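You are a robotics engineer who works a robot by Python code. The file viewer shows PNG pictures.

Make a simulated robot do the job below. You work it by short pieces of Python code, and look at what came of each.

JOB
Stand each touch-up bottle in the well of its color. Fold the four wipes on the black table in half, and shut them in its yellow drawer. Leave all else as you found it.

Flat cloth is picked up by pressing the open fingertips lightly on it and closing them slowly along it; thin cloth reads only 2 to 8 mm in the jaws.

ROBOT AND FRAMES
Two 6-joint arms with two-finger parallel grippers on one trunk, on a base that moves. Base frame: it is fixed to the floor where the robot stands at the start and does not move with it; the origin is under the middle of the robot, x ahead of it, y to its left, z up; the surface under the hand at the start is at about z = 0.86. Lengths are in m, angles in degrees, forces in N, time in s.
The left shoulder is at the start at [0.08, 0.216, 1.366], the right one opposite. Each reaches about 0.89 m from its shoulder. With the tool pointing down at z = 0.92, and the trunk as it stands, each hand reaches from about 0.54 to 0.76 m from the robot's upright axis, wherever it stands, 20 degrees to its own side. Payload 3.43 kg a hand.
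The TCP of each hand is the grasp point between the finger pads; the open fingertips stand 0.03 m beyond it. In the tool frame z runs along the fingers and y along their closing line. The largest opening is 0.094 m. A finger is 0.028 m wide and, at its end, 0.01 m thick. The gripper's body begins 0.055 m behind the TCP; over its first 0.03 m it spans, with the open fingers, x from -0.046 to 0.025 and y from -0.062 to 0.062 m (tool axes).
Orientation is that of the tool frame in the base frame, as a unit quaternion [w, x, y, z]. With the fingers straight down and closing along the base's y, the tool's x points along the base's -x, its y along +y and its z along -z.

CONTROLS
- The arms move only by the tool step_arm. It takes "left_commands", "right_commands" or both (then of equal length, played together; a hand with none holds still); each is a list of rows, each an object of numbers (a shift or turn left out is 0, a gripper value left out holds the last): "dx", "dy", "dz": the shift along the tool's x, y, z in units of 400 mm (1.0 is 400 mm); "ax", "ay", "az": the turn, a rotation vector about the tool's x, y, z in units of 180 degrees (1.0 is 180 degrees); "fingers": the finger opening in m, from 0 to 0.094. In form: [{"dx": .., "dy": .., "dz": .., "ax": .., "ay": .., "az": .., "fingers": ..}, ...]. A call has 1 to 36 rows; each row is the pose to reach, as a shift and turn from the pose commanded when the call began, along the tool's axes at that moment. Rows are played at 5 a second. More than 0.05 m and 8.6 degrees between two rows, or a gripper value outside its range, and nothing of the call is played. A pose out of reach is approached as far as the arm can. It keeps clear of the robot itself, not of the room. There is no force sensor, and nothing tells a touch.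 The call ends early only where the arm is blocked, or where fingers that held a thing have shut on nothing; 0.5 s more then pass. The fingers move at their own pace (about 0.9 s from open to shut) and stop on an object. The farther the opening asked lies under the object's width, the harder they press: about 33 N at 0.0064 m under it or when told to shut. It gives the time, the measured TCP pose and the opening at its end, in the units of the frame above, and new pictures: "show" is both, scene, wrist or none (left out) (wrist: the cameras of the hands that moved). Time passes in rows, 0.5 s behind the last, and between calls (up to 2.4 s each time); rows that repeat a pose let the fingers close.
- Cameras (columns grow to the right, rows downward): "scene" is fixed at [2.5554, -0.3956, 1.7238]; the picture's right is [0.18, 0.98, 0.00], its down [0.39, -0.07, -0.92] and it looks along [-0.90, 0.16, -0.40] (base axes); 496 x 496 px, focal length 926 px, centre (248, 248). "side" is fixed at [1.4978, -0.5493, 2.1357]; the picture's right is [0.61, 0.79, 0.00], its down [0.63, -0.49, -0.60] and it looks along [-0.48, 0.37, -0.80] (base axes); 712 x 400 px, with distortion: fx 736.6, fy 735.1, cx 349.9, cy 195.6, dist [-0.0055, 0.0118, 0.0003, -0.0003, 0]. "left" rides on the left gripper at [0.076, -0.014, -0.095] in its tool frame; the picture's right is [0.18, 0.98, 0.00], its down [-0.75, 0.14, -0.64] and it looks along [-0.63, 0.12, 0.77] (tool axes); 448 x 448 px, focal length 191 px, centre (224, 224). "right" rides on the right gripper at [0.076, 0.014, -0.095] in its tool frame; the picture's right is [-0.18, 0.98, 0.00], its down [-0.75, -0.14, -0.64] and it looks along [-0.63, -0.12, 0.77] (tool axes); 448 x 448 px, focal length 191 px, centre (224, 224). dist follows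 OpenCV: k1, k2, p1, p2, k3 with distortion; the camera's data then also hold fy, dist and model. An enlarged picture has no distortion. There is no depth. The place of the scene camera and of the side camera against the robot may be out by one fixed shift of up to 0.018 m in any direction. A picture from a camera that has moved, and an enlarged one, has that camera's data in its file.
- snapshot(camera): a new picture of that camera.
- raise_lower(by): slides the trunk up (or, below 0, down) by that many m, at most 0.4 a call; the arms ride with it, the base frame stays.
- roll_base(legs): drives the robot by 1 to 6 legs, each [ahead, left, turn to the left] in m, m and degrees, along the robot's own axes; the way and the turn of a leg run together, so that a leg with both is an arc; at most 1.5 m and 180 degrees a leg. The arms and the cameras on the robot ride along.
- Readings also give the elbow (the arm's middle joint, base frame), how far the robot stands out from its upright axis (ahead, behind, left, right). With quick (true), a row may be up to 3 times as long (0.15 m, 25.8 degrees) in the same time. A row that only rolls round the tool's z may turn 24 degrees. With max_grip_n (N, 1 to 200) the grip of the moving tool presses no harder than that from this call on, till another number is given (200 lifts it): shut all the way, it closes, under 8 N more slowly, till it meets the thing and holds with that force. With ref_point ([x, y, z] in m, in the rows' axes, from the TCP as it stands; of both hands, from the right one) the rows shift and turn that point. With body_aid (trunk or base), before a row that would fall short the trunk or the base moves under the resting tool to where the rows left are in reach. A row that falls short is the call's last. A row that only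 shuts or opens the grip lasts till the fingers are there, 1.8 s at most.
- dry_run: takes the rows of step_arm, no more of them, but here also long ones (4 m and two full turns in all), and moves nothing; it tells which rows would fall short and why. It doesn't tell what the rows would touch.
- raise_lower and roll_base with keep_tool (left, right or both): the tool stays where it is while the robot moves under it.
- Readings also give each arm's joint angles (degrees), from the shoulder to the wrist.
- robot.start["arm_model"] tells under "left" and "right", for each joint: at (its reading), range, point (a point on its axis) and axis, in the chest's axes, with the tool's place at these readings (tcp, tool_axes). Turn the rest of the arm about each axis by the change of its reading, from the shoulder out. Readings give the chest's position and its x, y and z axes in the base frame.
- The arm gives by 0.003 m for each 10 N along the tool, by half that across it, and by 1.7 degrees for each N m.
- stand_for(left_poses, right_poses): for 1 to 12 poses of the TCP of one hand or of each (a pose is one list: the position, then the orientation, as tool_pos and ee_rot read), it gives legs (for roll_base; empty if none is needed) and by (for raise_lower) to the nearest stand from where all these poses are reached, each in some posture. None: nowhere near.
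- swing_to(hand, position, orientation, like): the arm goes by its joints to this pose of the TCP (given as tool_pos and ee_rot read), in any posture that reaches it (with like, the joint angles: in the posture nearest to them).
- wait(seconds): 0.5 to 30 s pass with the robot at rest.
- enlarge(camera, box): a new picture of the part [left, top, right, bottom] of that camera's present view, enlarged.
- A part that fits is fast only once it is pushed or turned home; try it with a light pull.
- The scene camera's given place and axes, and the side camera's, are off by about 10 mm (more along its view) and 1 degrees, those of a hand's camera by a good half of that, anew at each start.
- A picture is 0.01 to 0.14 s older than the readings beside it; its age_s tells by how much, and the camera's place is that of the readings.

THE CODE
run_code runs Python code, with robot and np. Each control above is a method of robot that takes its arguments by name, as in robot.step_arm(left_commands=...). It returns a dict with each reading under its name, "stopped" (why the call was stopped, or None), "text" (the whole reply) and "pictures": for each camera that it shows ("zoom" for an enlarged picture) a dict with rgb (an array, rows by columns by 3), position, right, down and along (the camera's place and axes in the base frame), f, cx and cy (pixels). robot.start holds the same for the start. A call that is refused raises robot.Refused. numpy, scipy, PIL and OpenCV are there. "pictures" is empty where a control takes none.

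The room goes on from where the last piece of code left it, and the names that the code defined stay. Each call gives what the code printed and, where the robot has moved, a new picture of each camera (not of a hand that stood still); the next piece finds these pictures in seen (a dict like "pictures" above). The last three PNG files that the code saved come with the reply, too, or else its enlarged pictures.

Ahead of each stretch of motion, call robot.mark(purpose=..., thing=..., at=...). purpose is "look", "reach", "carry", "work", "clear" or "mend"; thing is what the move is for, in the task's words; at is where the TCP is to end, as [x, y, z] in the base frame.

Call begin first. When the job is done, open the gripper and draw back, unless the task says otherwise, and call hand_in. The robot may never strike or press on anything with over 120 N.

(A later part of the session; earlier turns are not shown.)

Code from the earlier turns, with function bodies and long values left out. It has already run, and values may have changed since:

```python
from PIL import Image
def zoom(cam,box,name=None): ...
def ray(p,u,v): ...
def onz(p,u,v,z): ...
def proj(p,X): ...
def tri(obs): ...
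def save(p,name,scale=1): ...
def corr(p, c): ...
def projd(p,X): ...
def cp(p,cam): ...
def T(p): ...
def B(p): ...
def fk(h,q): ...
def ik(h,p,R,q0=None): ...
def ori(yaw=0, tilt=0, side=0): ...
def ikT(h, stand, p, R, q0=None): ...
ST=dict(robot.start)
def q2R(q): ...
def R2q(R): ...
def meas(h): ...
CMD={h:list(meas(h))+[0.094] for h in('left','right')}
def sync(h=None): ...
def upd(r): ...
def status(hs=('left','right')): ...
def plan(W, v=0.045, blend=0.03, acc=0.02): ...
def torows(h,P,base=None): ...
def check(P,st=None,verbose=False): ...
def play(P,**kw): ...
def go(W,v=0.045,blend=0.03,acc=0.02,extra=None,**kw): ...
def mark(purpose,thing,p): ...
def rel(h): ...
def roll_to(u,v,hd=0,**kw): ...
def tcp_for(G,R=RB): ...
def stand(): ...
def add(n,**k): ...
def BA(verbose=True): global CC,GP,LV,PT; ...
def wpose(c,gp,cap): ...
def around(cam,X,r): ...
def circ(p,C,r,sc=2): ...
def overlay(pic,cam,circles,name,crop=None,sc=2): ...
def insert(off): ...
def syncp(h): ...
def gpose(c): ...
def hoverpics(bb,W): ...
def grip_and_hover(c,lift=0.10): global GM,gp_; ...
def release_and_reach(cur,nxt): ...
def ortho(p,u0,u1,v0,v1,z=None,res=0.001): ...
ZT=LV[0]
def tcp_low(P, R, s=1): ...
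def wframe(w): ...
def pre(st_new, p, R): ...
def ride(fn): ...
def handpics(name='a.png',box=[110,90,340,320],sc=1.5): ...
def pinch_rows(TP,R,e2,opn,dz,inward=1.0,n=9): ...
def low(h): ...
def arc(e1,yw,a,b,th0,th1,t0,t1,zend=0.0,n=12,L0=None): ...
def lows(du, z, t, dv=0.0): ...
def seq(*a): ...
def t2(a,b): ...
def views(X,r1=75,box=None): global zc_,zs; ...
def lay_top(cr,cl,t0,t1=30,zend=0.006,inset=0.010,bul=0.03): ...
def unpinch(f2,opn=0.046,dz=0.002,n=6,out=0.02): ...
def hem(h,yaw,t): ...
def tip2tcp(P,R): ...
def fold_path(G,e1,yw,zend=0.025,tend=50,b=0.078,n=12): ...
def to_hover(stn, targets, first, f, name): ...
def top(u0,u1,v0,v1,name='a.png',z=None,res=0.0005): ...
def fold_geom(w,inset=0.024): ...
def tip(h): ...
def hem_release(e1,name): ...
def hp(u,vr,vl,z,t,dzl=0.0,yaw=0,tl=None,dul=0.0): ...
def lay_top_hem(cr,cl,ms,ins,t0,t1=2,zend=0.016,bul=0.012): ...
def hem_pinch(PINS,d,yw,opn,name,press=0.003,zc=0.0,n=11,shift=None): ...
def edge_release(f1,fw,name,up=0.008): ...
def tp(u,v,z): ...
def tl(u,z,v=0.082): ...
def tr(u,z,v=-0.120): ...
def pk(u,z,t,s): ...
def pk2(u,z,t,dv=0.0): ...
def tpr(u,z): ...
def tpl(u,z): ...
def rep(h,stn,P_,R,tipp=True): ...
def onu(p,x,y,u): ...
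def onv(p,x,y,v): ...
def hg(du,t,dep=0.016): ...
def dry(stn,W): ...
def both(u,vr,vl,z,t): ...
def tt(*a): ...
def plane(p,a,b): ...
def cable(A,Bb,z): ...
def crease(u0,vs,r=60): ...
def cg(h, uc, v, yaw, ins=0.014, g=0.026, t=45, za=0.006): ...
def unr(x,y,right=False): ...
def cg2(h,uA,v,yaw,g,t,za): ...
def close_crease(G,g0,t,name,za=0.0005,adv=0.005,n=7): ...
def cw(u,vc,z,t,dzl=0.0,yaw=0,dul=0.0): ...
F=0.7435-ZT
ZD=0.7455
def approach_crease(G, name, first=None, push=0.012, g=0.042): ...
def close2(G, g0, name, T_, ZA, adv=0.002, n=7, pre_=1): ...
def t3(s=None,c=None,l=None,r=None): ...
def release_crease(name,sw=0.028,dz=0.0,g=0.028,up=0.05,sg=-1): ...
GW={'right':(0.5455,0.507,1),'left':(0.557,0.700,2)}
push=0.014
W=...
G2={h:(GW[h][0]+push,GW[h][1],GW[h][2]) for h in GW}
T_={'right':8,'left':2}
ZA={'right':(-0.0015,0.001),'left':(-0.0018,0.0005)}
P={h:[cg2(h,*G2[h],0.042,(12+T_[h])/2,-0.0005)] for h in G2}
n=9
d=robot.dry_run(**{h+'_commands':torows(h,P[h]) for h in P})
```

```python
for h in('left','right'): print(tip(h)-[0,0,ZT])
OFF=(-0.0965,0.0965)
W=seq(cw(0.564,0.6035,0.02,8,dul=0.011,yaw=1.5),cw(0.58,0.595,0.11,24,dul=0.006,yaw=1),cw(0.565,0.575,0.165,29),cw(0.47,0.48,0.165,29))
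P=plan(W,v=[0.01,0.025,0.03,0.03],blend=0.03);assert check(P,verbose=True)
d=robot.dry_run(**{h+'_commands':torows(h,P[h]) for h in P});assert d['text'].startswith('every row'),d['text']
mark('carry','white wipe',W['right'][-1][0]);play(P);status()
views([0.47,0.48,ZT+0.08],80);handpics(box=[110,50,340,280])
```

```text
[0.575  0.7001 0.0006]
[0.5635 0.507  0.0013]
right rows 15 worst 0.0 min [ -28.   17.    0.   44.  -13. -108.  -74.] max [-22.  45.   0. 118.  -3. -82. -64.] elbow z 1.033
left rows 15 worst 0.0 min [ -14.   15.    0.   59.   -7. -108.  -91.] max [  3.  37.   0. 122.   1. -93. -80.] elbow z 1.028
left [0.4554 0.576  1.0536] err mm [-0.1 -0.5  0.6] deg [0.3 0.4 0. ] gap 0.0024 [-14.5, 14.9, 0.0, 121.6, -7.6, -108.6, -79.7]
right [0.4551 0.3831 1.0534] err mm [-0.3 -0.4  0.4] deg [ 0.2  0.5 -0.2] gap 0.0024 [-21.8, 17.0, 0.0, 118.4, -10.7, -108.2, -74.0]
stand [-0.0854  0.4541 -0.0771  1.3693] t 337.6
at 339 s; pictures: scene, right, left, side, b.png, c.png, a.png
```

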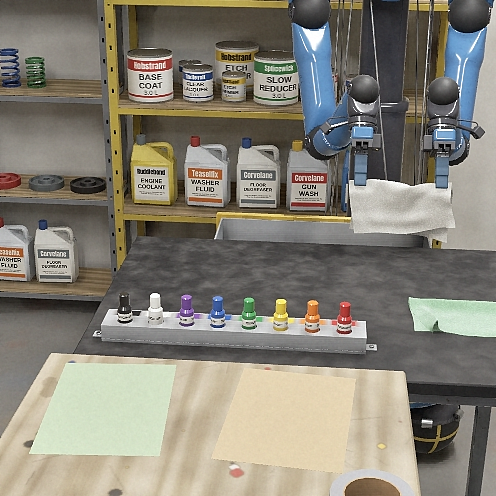

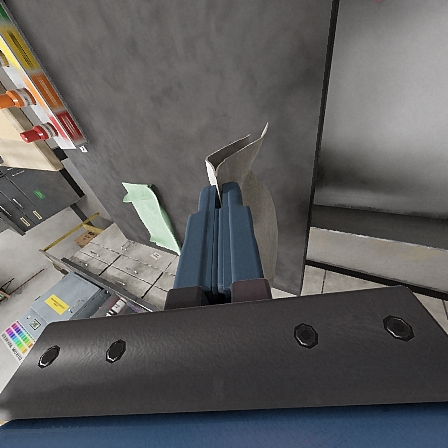

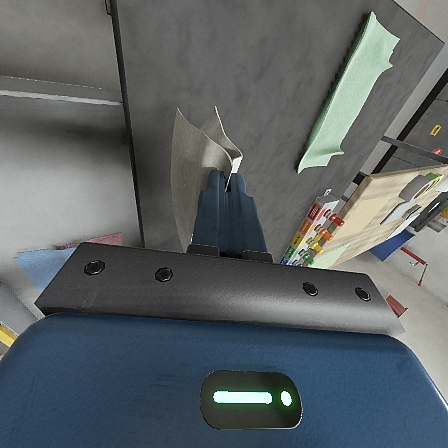

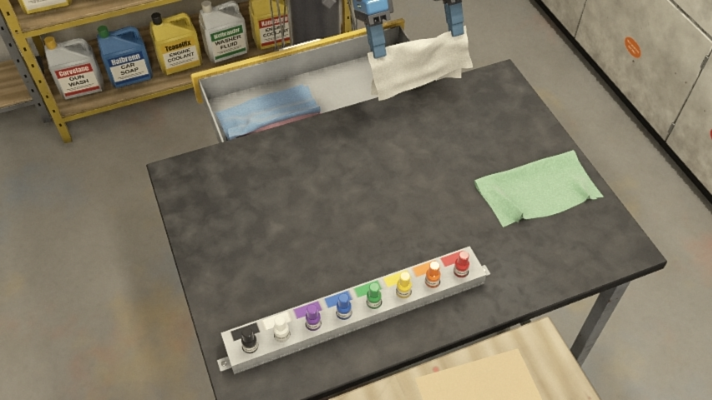

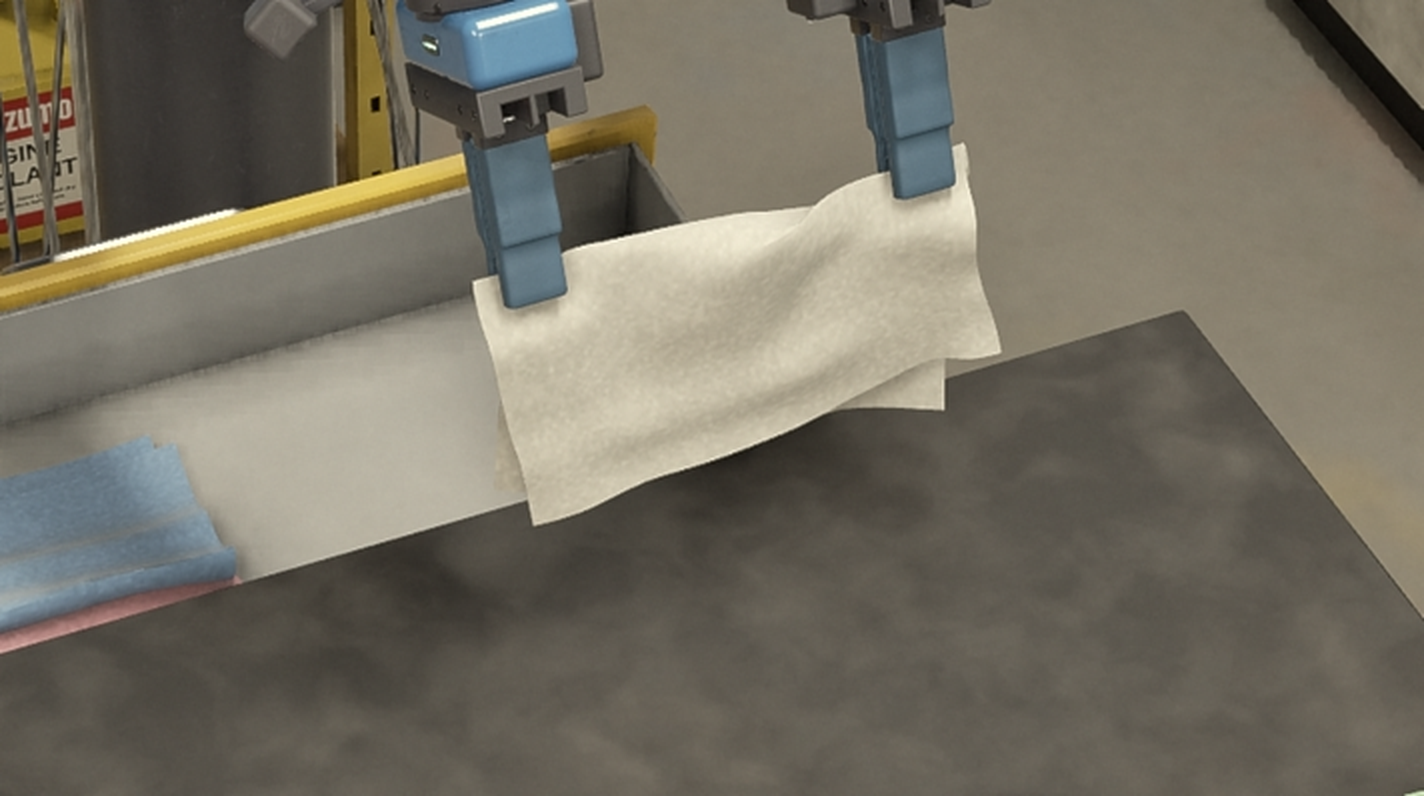

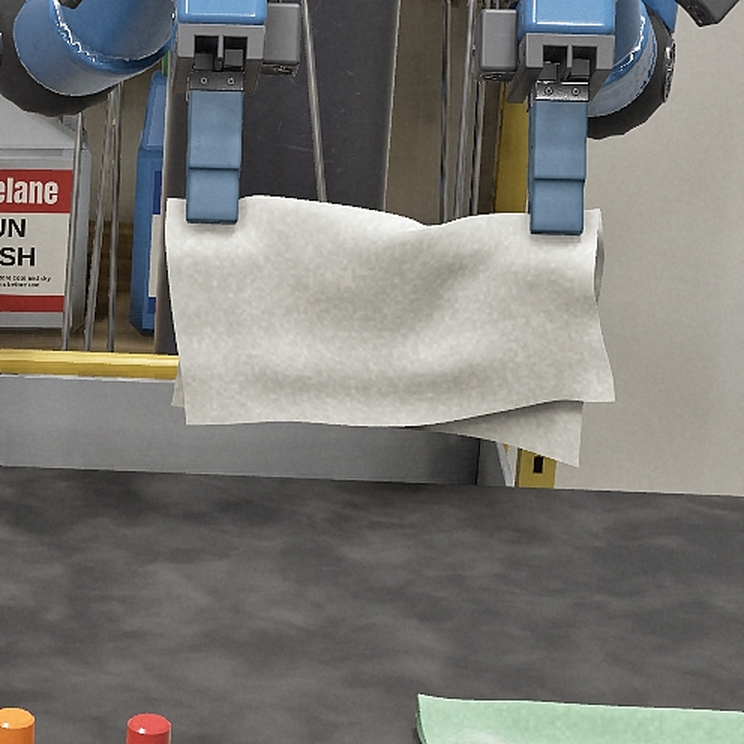

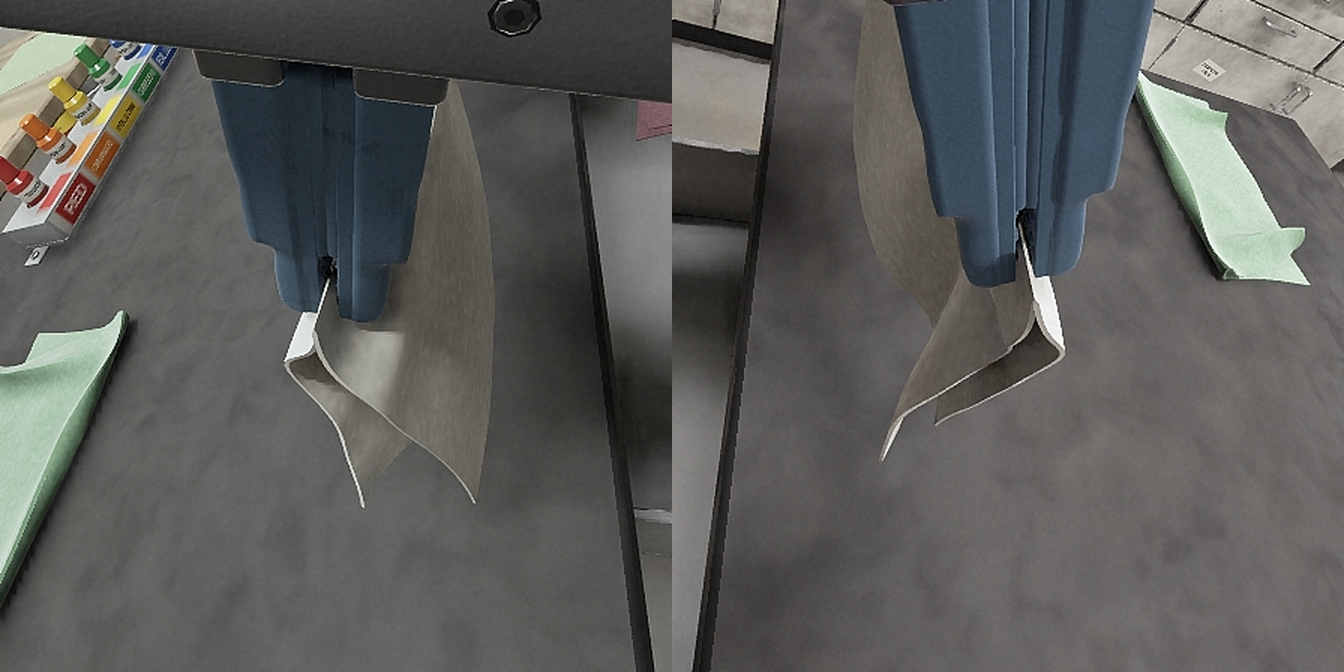

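```python
box=[110,50,340,280];ZL=cp(zoom('left',box),'left');ZR=cp(zoom('right',box),'right')
print('top r',t3((533,525),(187,424),r=(936,424)));print('bot r',t3((495,487),(171,406),r=(881,462)))
print('top l',t3((1001,352),(615,402),l=(363,507)));print('bot l',t3((944,410),(579,467),l=(475,503)))
print('apex r',t3((473,282),(167,198)),'apex l',t3((964,143),(599,209)))
z=around('side',[0.47,0.48,ZT+0.08],50);save(z,'b.png',2)
```

```text
top r (array([0.4953, 0.3756, 0.0517]), 0.002)
bot r (array([0.4719, 0.3656, 0.0551]), 0.0021)
top l (array([0.5006, 0.6132, 0.0794]), 0.0015)
bot l (array([0.48  , 0.5993, 0.03  ]), 0.0023)
apex r (array([0.4631, 0.3577, 0.178 ]), 0.0) apex l (array([0.4644, 0.5995, 0.1812]), 0.0004)
at 339 s; pictures: b.png
```

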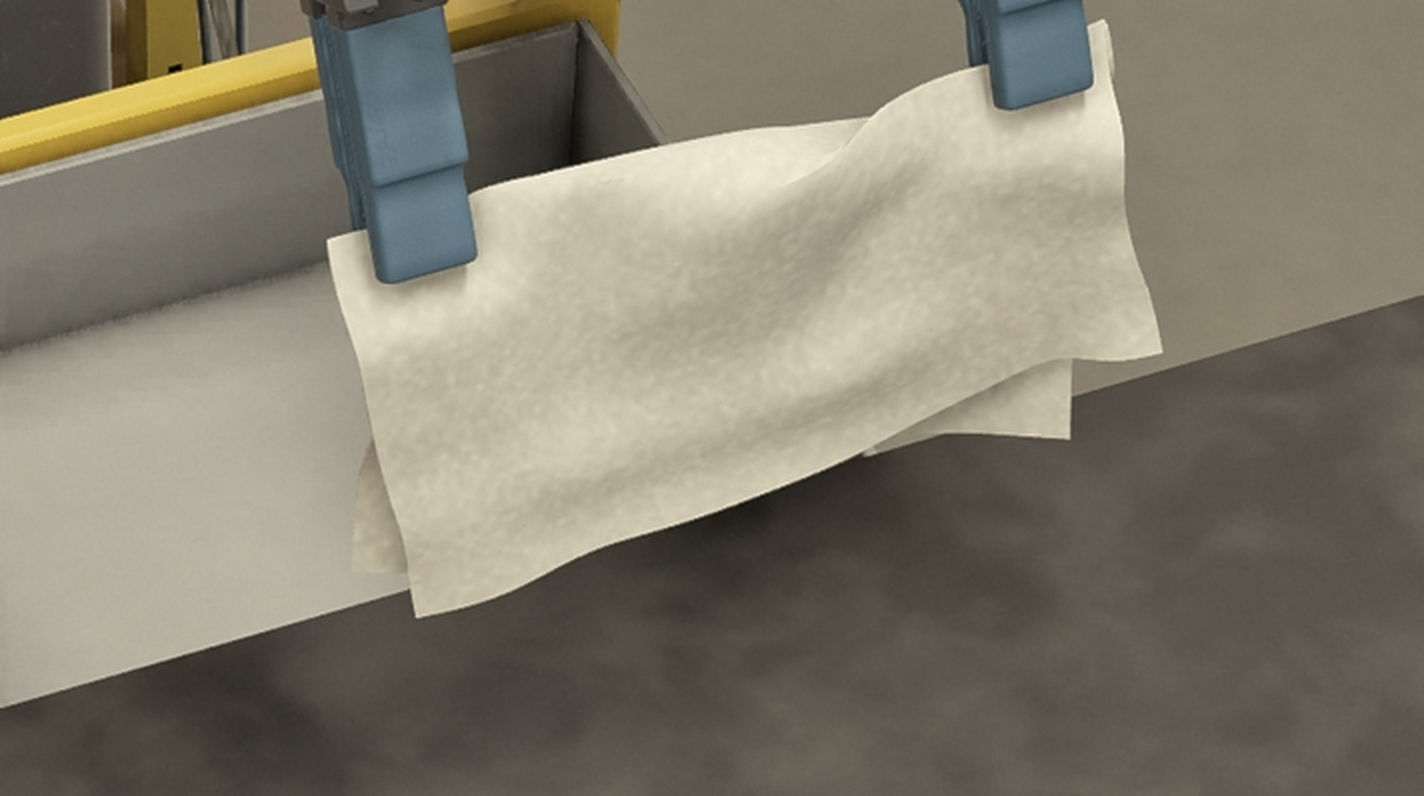

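```python
vc=0.434
W=seq(cw(0.398,vc,0.160,27,dzl=-0.008),cw(0.398,vc,F+0.162,22,dzl=-0.015),cw(0.390,vc,F+0.142,22,dzl=-0.015,dul=-0.004),cw(0.394,vc,F+0.113,22,dzl=-0.018,dul=-0.012))
P=plan(W,v=[0.022,0.028,0.009,0.009],blend=[0.03,0.008,0.006,0]);assert check(P,verbose=True)
d=robot.dry_run(**{h+'_commands':torows(h,P[h]) for h in P});assert d['text'].startswith('every row'),d['text']
mark('carry','white wipe',W['right'][-1][0]);play(P);status()
handpics(box=[130,60,330,260])
```

```text
right rows 15 worst 0.0 min [ -21.   -3.    0.  113.  -11. -112.  -76.] max [-18.  15.   0. 131.  -7. -88. -73.] elbow z 1.005
left rows 15 worst 0.0 min [ -25.   -4.    0.  109.  -11. -111.  -79.] max [-16.  13.   0. 128.  -8. -86. -66.] elbow z 1.006
left [0.37   0.5306 0.8667] err mm [-0.8  0.1  0.4] deg [-0.1  0.1 -0.1] gap 0.0024 [-24.8, -3.6, 0.0, 109.6, -9.0, -85.9, -66.2]
right [0.3815 0.3372 0.885 ] err mm [-1.3 -0.3  0.7] deg [ 0.1  0.1 -0.3] gap 0.0024 [-17.7, -3.6, 0.0, 112.9, -6.5, -88.4, -73.0]
stand [-0.0855  0.454  -0.0786  1.3693] t 341.9
at 342 s; pictures: scene, right, left, side, a.png
```

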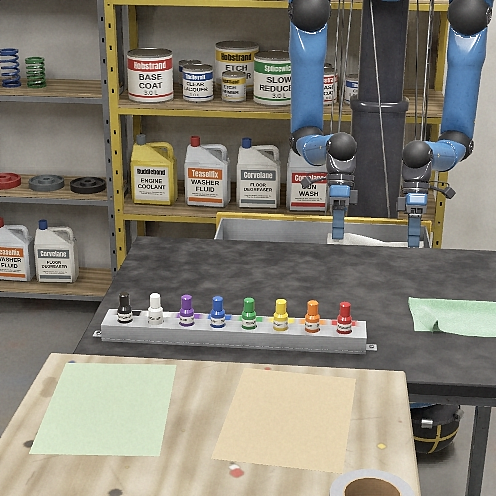

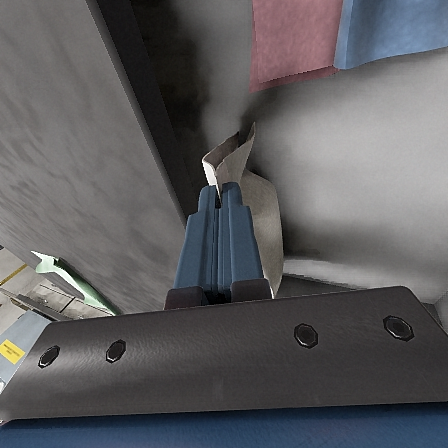

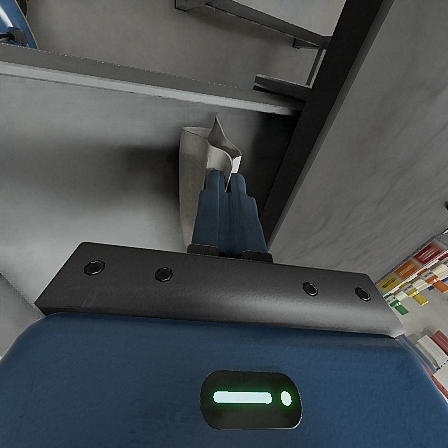

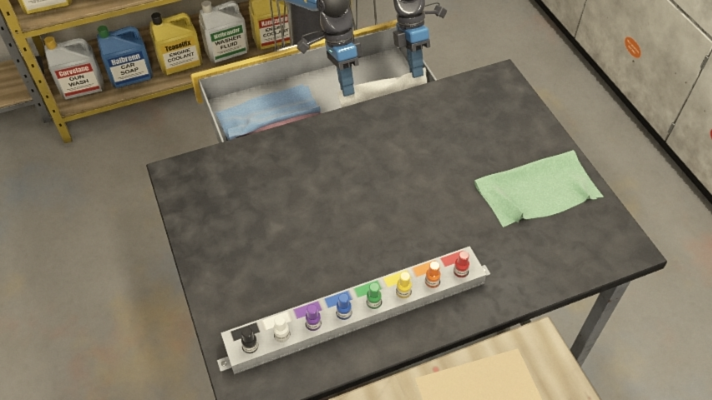

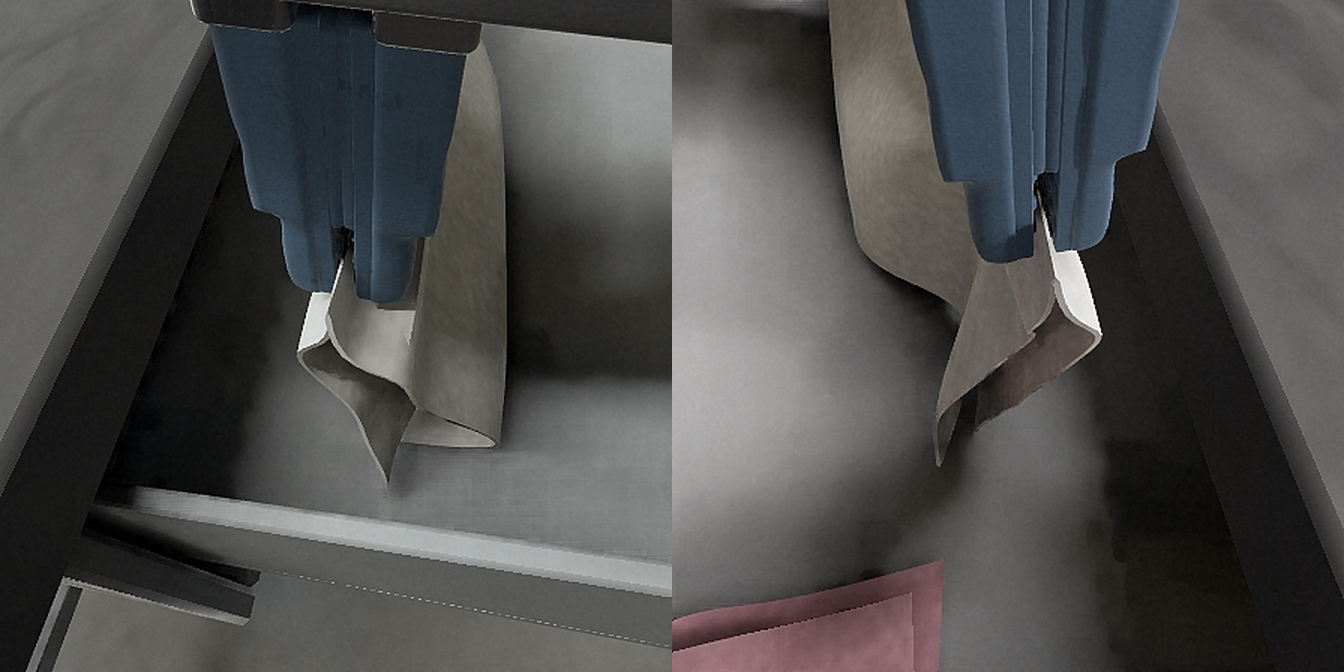

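```python
box=[130,60,330,260];ZL=cp(zoom('left',box),'left');ZR=cp(zoom('right',box),'right')
print('left bottom',T(onz(ZL,*unr(402,443),ZD)),'bow',T(onz(ZL,*unr(497,445),ZD+0.004)),'top',[np.round(T(onz(ZL,*unr(387,497),ZD+z)),4) for z in(0,0.01)])
print('right bottom',T(onz(ZR,*unr(939,465,True),ZD)),'top',T(onz(ZR,*unr(976,432,True),ZD)))
print('pink corners',T(onz(ZR,*unr(942,561,True),ZD)),T(onz(ZR,*unr(911,594,True),ZD+0.003)))
im=Image.new('RGB',(1400,700))
for i,(h,b) in enumerate((('left',[165,100,245,180]),('right',[205,105,285,185]))):
    a=np.asarray(Image.fromarray(zoom(h,b)['rgb'].astype('uint8')).rotate(180).resize((700,700),Image.LANCZOS)).astype(float)
    im.paste(Image.fromarray((255*(a/255)**0.65).astype('uint8')),(700*i,0))
im.save('a.png')
```

```text
left bottom [0.4001 0.5449 0.7455] bow [0.3693 0.5444 0.7495] top [array([0.4027, 0.5603, 0.7455]), array([0.3987, 0.5623, 0.7555])]
right bottom [0.4009 0.3162 0.7455] top [0.414  0.3245 0.7455]
pink corners [0.3991 0.2918 0.7455] [0.3891 0.2855 0.7485]
at 343 s; pictures: a.png
```

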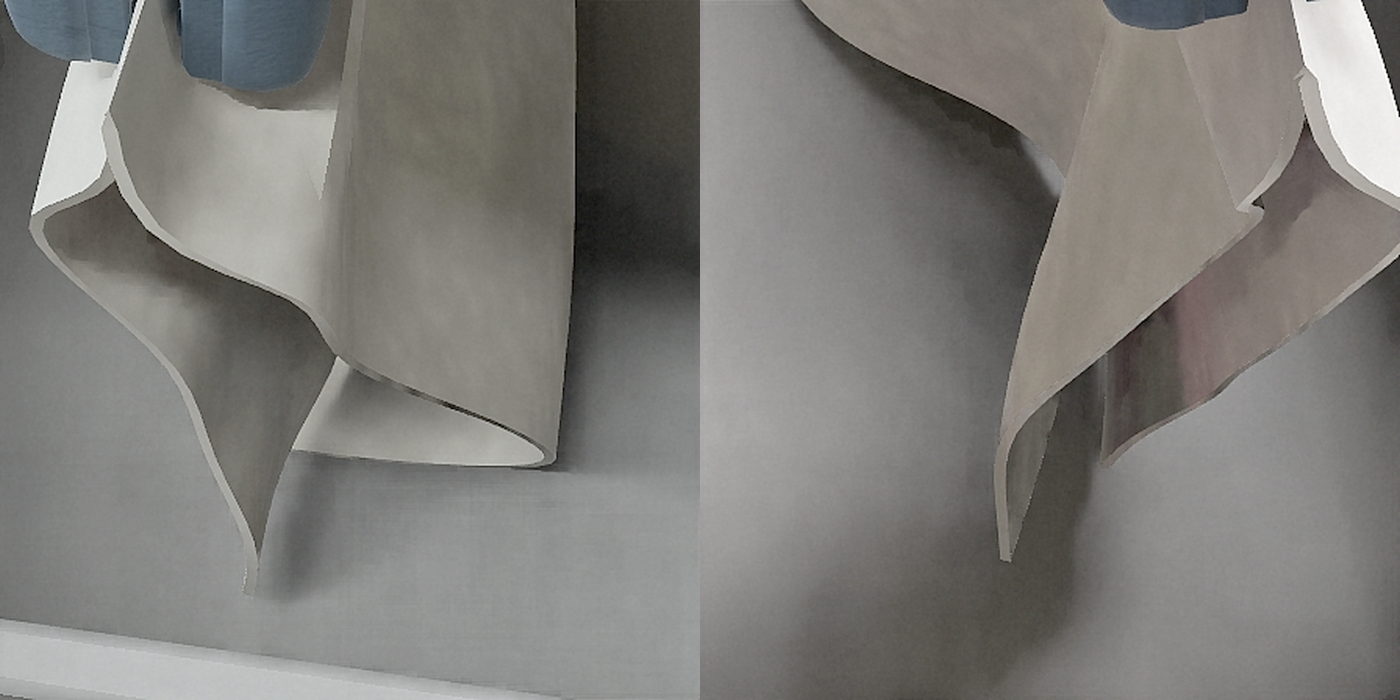

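```python
status()
W=seq(cw(0.376,vc,F+0.103,21,dzl=-0.018,dul=-0.004),cw(0.293,vc,F+0.016,14,dzl=-0.001,dul=0.018))
P=plan(W,v=[0.009,0.016],blend=0.008);assert check(P,verbose=True)
d=robot.dry_run(**{h+'_commands':torows(h,P[h]) for h in P});assert d['text'].startswith('every row'),d['text']
mark('carry','white wipe',W['right'][-1][0]);play(P);status()
handpics(box=[70,50,370,350]);z=around('side',[0.3,0.44,0.76],55);save(z,'b.png',2)
```

```text
left [0.37   0.5306 0.8667] err mm [-0.8  0.1  0.4] deg [-0.1  0.1 -0.1] gap 0.0024 [-24.8, -3.6, 0.0, 109.6, -9.0, -85.9, -66.2]
right [0.3815 0.3372 0.885 ] err mm [-1.3 -0.3  0.7] deg [ 0.1  0.1 -0.3] gap 0.0024 [-17.7, -3.6, 0.0, 112.9, -6.5, -88.4, -73.0]
stand [-0.0855  0.454  -0.0786  1.3693] t 341.9
right rows 10 worst 0.0 min [-22. -15.   0. 108.  -7. -88. -73.] max [-18.  -4.   0. 113.  -5. -80. -67.] elbow z 1.005
left rows 10 worst 0.0 min [-28. -10.   0. 103.  -9. -86. -66.] max [-25.  -4.   0. 109.  -7. -81. -61.] elbow z 1.005
left [0.3028 0.5306 0.7886] err mm [-1.   0.1  1. ] deg [ 0.2  0.2 -0.1] gap 0.0024 [-28.2, -9.7, 0.0, 103.1, -6.8, -81.4, -61.4]
right [0.2842 0.3373 0.7891] err mm [-1.5 -0.2  0.5] deg [ 0.   0.1 -0.4] gap 0.0024 [-22.4, -15.0, 0.0, 107.8, -5.4, -80.0, -66.9]
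stand [-0.0855  0.4541 -0.0786  1.3693] t 345.4
at 345 s; pictures: scene, right, left, side, a.png, b.png
```

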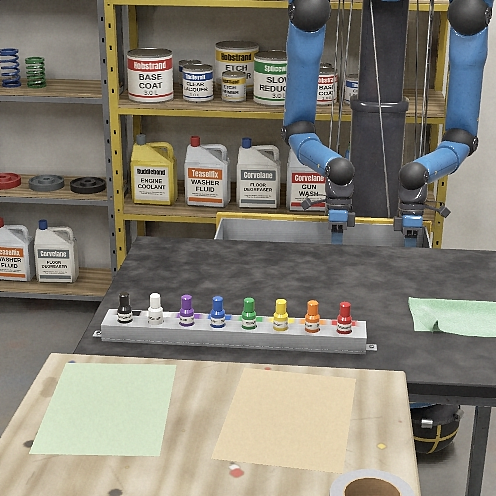

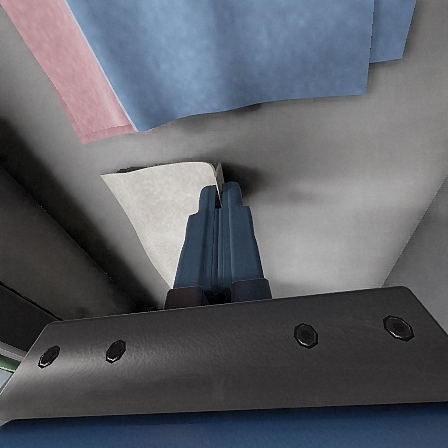

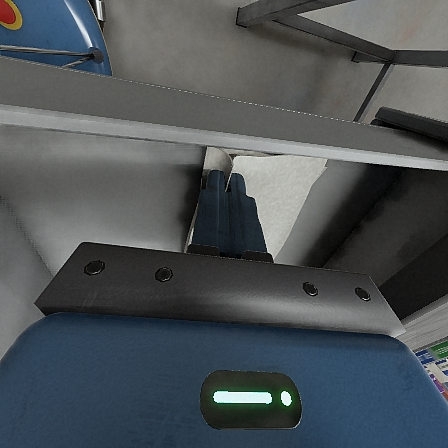

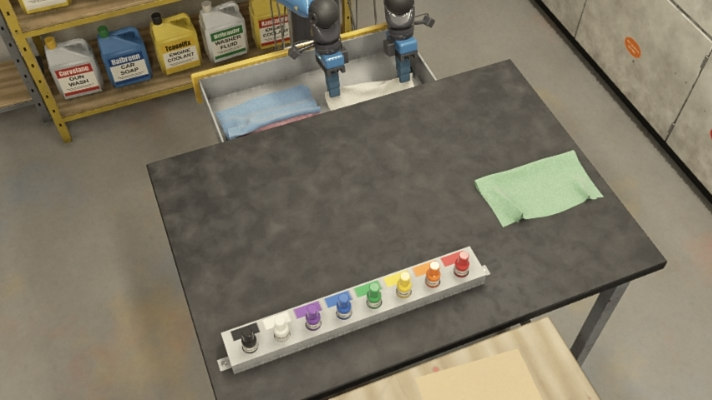

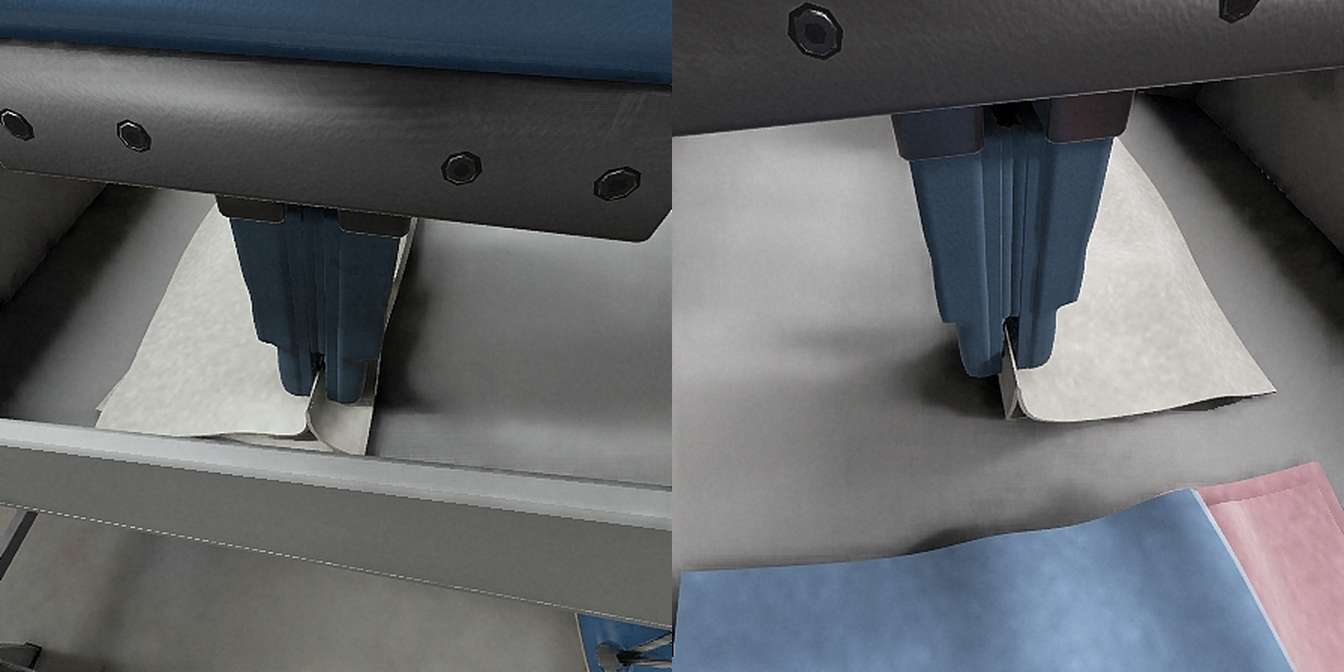

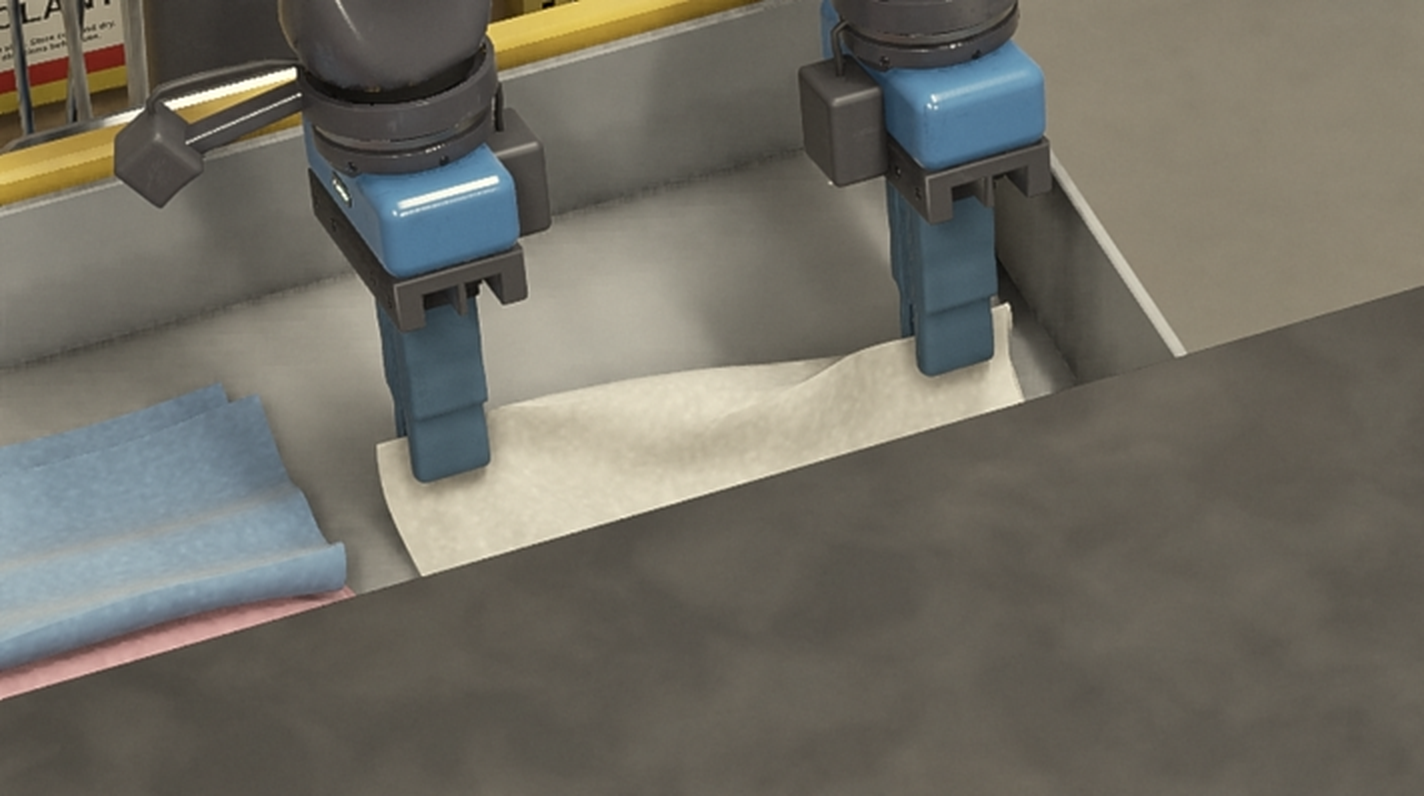

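```python
status()
release_crease('white wipe',sw=0.022,dz=-0.001,sg=-1,up=0.06)
handpics(box=[50,40,390,380]);z=around('side',[0.3,0.44,0.76],55);save(z,'b.png',2)
```

```text
left [0.3028 0.5306 0.7886] err mm [-1.   0.1  1. ] deg [ 0.2  0.2 -0.1] gap 0.0024 [-28.2, -9.7, 0.0, 103.1, -6.8, -81.4, -61.4]
right [0.2842 0.3373 0.7891] err mm [-1.5 -0.2  0.5] deg [ 0.   0.1 -0.4] gap 0.0024 [-22.4, -15.0, 0.0, 107.8, -5.4, -80.0, -66.9]
stand [-0.0855  0.4541 -0.0786  1.3693] t 345.4
left [0.2745 0.5304 0.849 ] err mm [-1.2 -0.1  1.4] deg [ 0.2  0.2 -0.1] gap 0.0286 [-31.2, -13.3, 0.0, 117.2, -7.3, -92.1, -59.9]
right [0.256  0.3372 0.8496] err mm [-1.8 -0.3  1. ] deg [ 0.1  0.2 -0.4] gap 0.0286 [-25.1, -19.1, 0.0, 121.8, -5.8, -90.2, -65.3]
stand [-0.0852  0.4541 -0.0841  1.3693] t 347.7
at 348 s; pictures: scene, right, left, side, a.png, b.png
```

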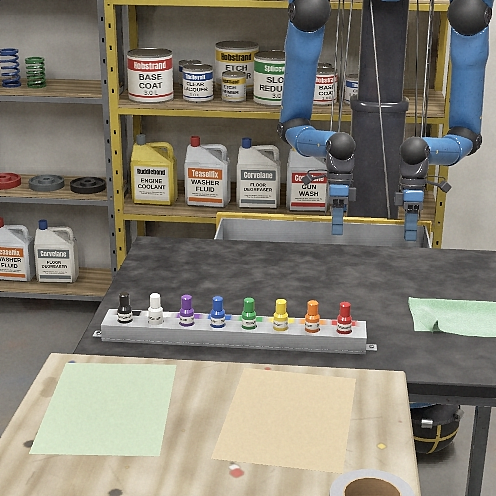

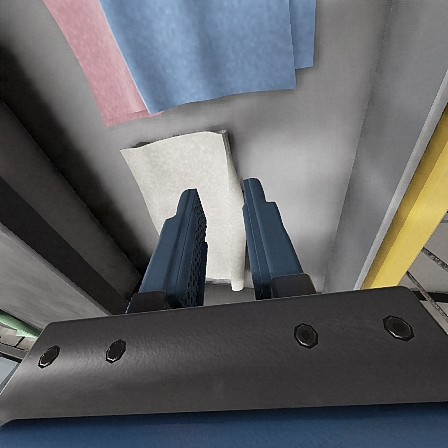

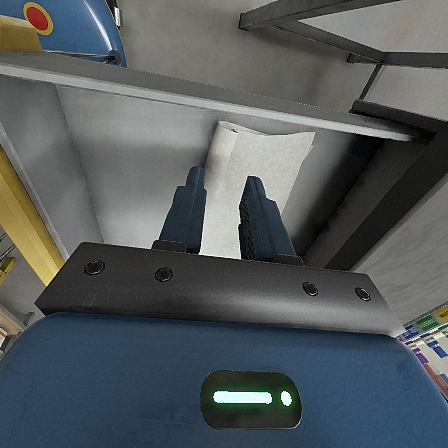

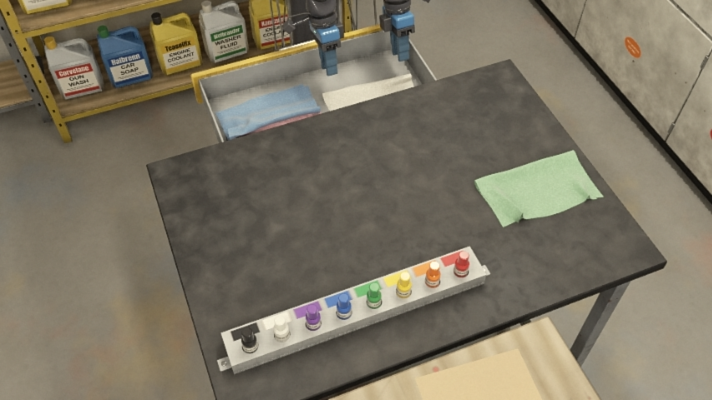

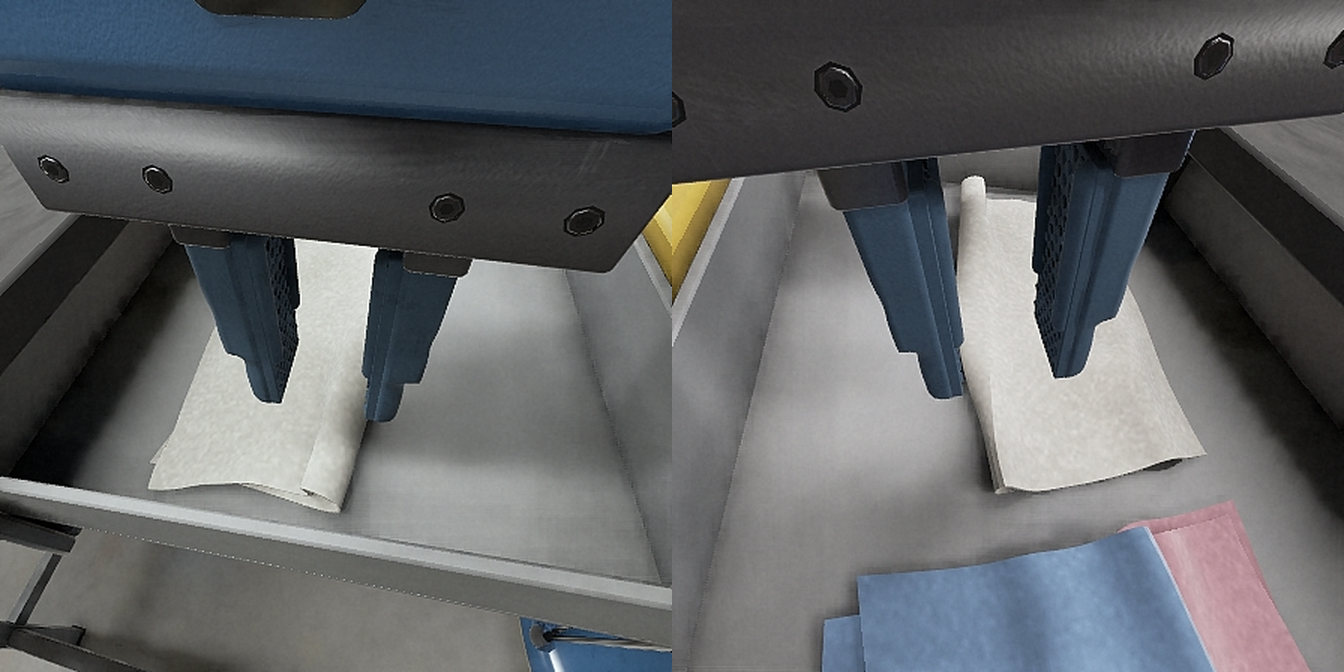

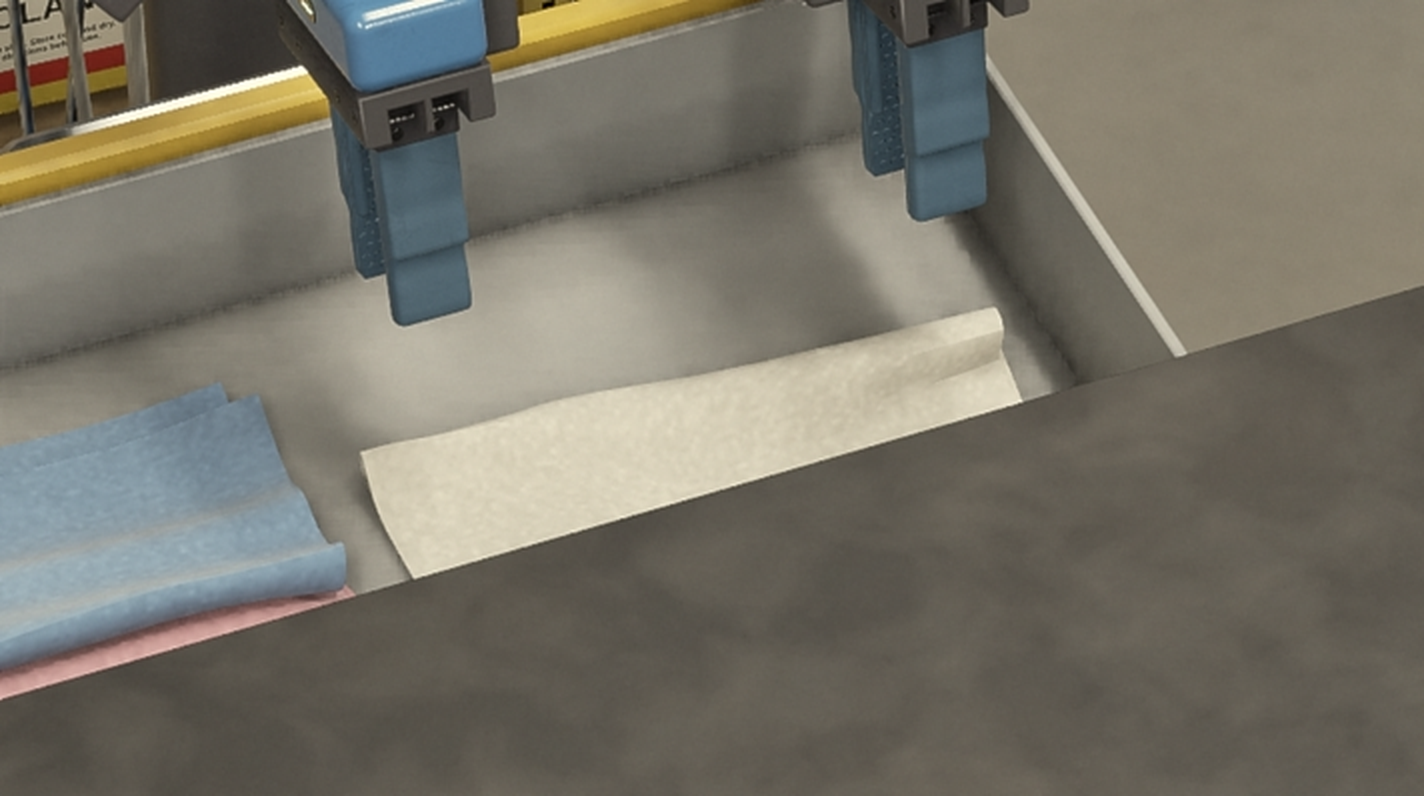

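```python
box=[50,40,390,380];ZL=cp(zoom('left',box),'left');ZR=cp(zoom('right',box),'right')
print('white',[np.round(T(onz(ZL,*unr(x,y),ZD+z)),3) for x,y,z in((150,461,0),(149,488,0.002),(339,511,0.006))],[np.round(T(onz(ZR,*unr(x,y,True),ZD+z)),3) for x,y,z in((1206,455,0.002),(997,493,0.006))])
GG={'right':(0.760,0.523,2),'left':(0.768,0.712,2)}
stn=(0.01,0.62,0,1.26)
tg={h:cg2(h,GG[h][0]-0.04,GG[h][1],GG[h][2],0.038,22,0.03)[:2] for h in GG}
first={h:[(tip2tcp([0.36,CMD[h][0][1]+0.005,ZT+0.06],hem(h,0,20)),hem(h,0,20),0.034)] for h in GG}
mark('reach','green wipe',tg['right'][0])
to_hover(stn,tg,first,0.038,'green wipe')
print(ST['stopped'])
z=around('side',[0.2,0.55,0.8],90);save(z,'b.png',2)
```

```text
white [array([0.408, 0.545, 0.745]), array([0.398, 0.56 , 0.747]), array([0.288, 0.559, 0.752])] [array([0.393, 0.315, 0.747]), array([0.272, 0.31 , 0.752])]
right rows 13 worst 0.0 min [ -24.  -18.    0.   74.   -7. -104.  -81.] max [-12.  42.   0. 125.  -4. -91. -67.] elbow z 1.005
left rows 13 worst 0.0 min [ -30.  -12.    0.   70.   -8. -104.  -77.] max [-13.  43.   0. 123.  -5. -92. -61.] elbow z 1.005
{'right': array([0.631 , 0.3562, 1.036 ]), 'left': array([0.6393, 0.5452, 1.036 ])}
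left [0.7391 0.7201 1.0333] err mm [-1.4 -2.6 -2.7] deg [-0.2  0.5 -0.3] gap 0.0375 [-12.6, 43.6, 0.0, 70.2, -5.3, -92.6, -76.9]
right [0.7311 0.5311 1.034 ] err mm [-1.3 -2.6 -2. ] deg [-0.3  0.4 -0.3] gap 0.0386 [-11.7, 41.8, 0.0, 73.5, -3.7, -93.8, -81.0]
stand [ 0.0158  0.631  -0.0369  1.3693] t 352.2
None
at 352 s; pictures: scene, right, left, side, b.png
```

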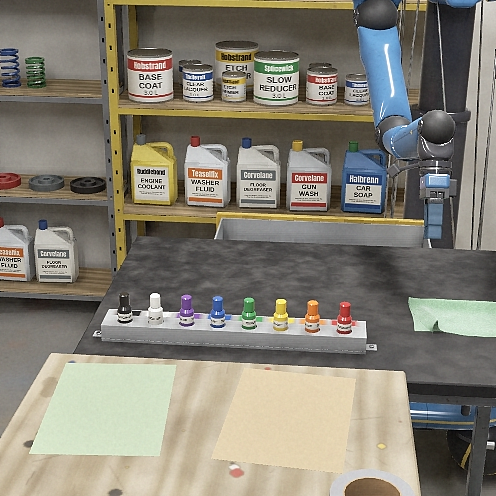

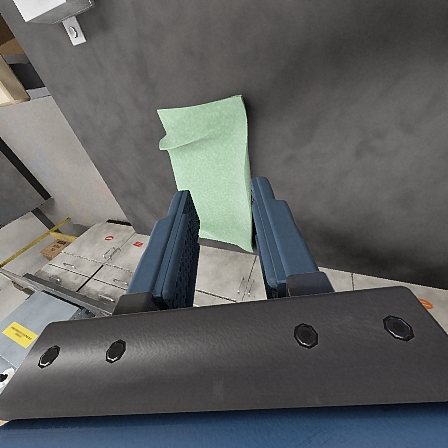

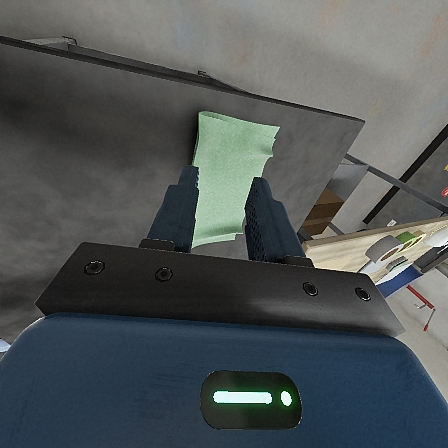

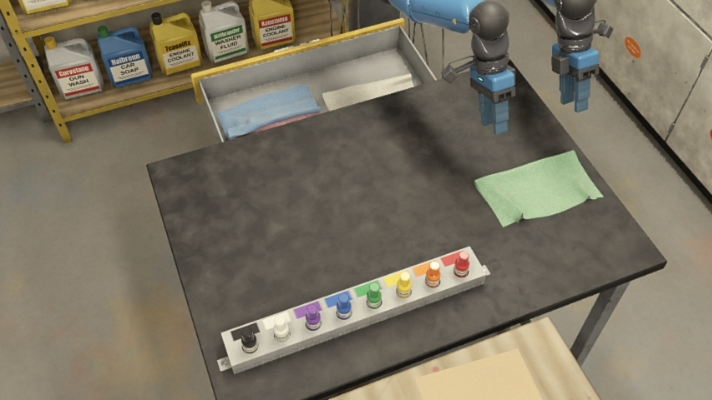

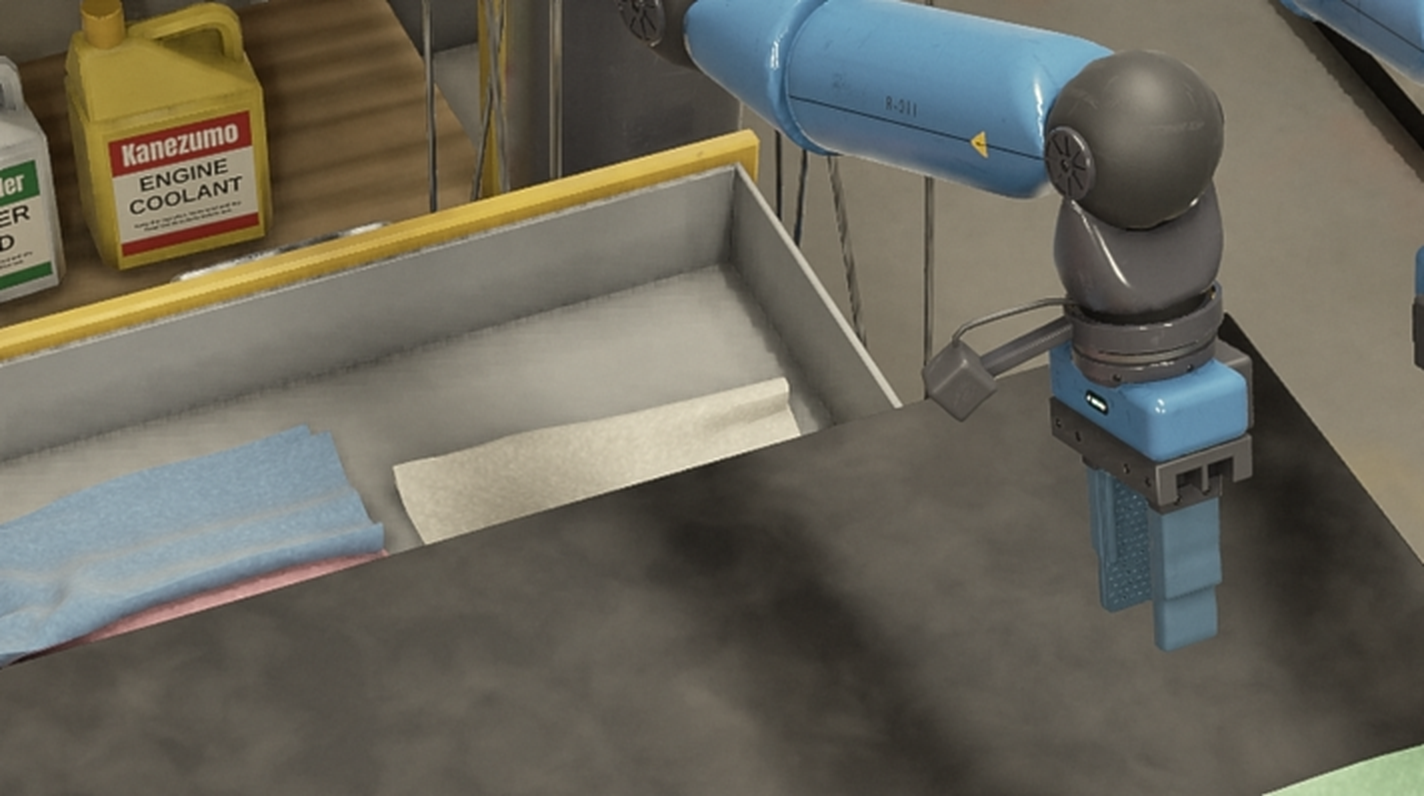

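```python
mark('reach','green wipe',CMD['right'][0]-[0,0,0.105])
ride(lambda:upd(robot.raise_lower(by=-0.105)));status()
for h in GG: syncp(h)
push=0.009;TG=17
W={h:[cg2(h,GG[h][0]-0.010,GG[h][1],2,0.038,24,0.003),cg2(h,GG[h][0]+push-0.002,GG[h][1],2,0.038,23,0.002),cg2(h,GG[h][0]+push,GG[h][1],2,0.038,TG,0.0005)] for h in GG}
P=plan(W,v=[0.018,0.008,0.02],blend=[0.008,0.002,0]);assert check(P,verbose=True)
d=robot.dry_run(**{h+'_commands':torows(h,P[h]) for h in P});assert d['text'].startswith('every row'),d['text']
mark('reach','green wipe',W['right'][-1][0]);play(P);status()
G2={h:(GG[h][0]+push,GG[h][1],2) for h in GG}
handpics(box=[140,100,320,280]);z=around('side',[0.8,0.62,ZT],55);save(z,'b.png',2);zs=cp(z,'side')
```

```text
left [0.7366 0.7162 0.932 ] err mm [-0.  -1.2  0.1] deg [-0.   0.2 -0.2] gap 0.0375 [-12.6, 43.6, 0.0, 70.1, -5.4, -92.5, -76.9]
right [0.7284 0.5272 0.9316] err mm [-0.1 -1.2 -0.3] deg [-0.   0.2 -0.2] gap 0.0386 [-11.6, 41.8, 0.0, 73.5, -3.7, -93.7, -81.0]
stand [ 0.0119  0.6256 -0.0354  1.2652] t 354.1
right rows 7 worst 0.0 min [-11.  42.   0.  43.  -4. -91. -82.] max [-10.  55.   0.  71.  -2. -81. -81.] elbow z 1.022
left rows 7 worst 0.0 min [-13.  44.   0.  35.  -6. -89. -76.] max [-12.  59.   0.  67.  -4. -77. -76.] elbow z 1.031
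left [0.7847 0.7116 0.8968] err mm [-1.7 -0.7  0.3] deg [-0.   0.2 -0.3] gap 0.0375 [-11.6, 58.5, 0.0, 35.4, -3.7, -77.6, -76.4]
right [0.7763 0.523  0.8977] err mm [-2.1 -0.3  1.2] deg [-0.2  0.3 -0.2] gap 0.0386 [-10.2, 54.7, 0.0, 43.3, -2.6, -81.6, -81.6]
stand [ 0.0108  0.6253 -0.0424  1.2652] t 355.7
at 356 s; pictures: scene, right, left, side, a.png, b.png
```

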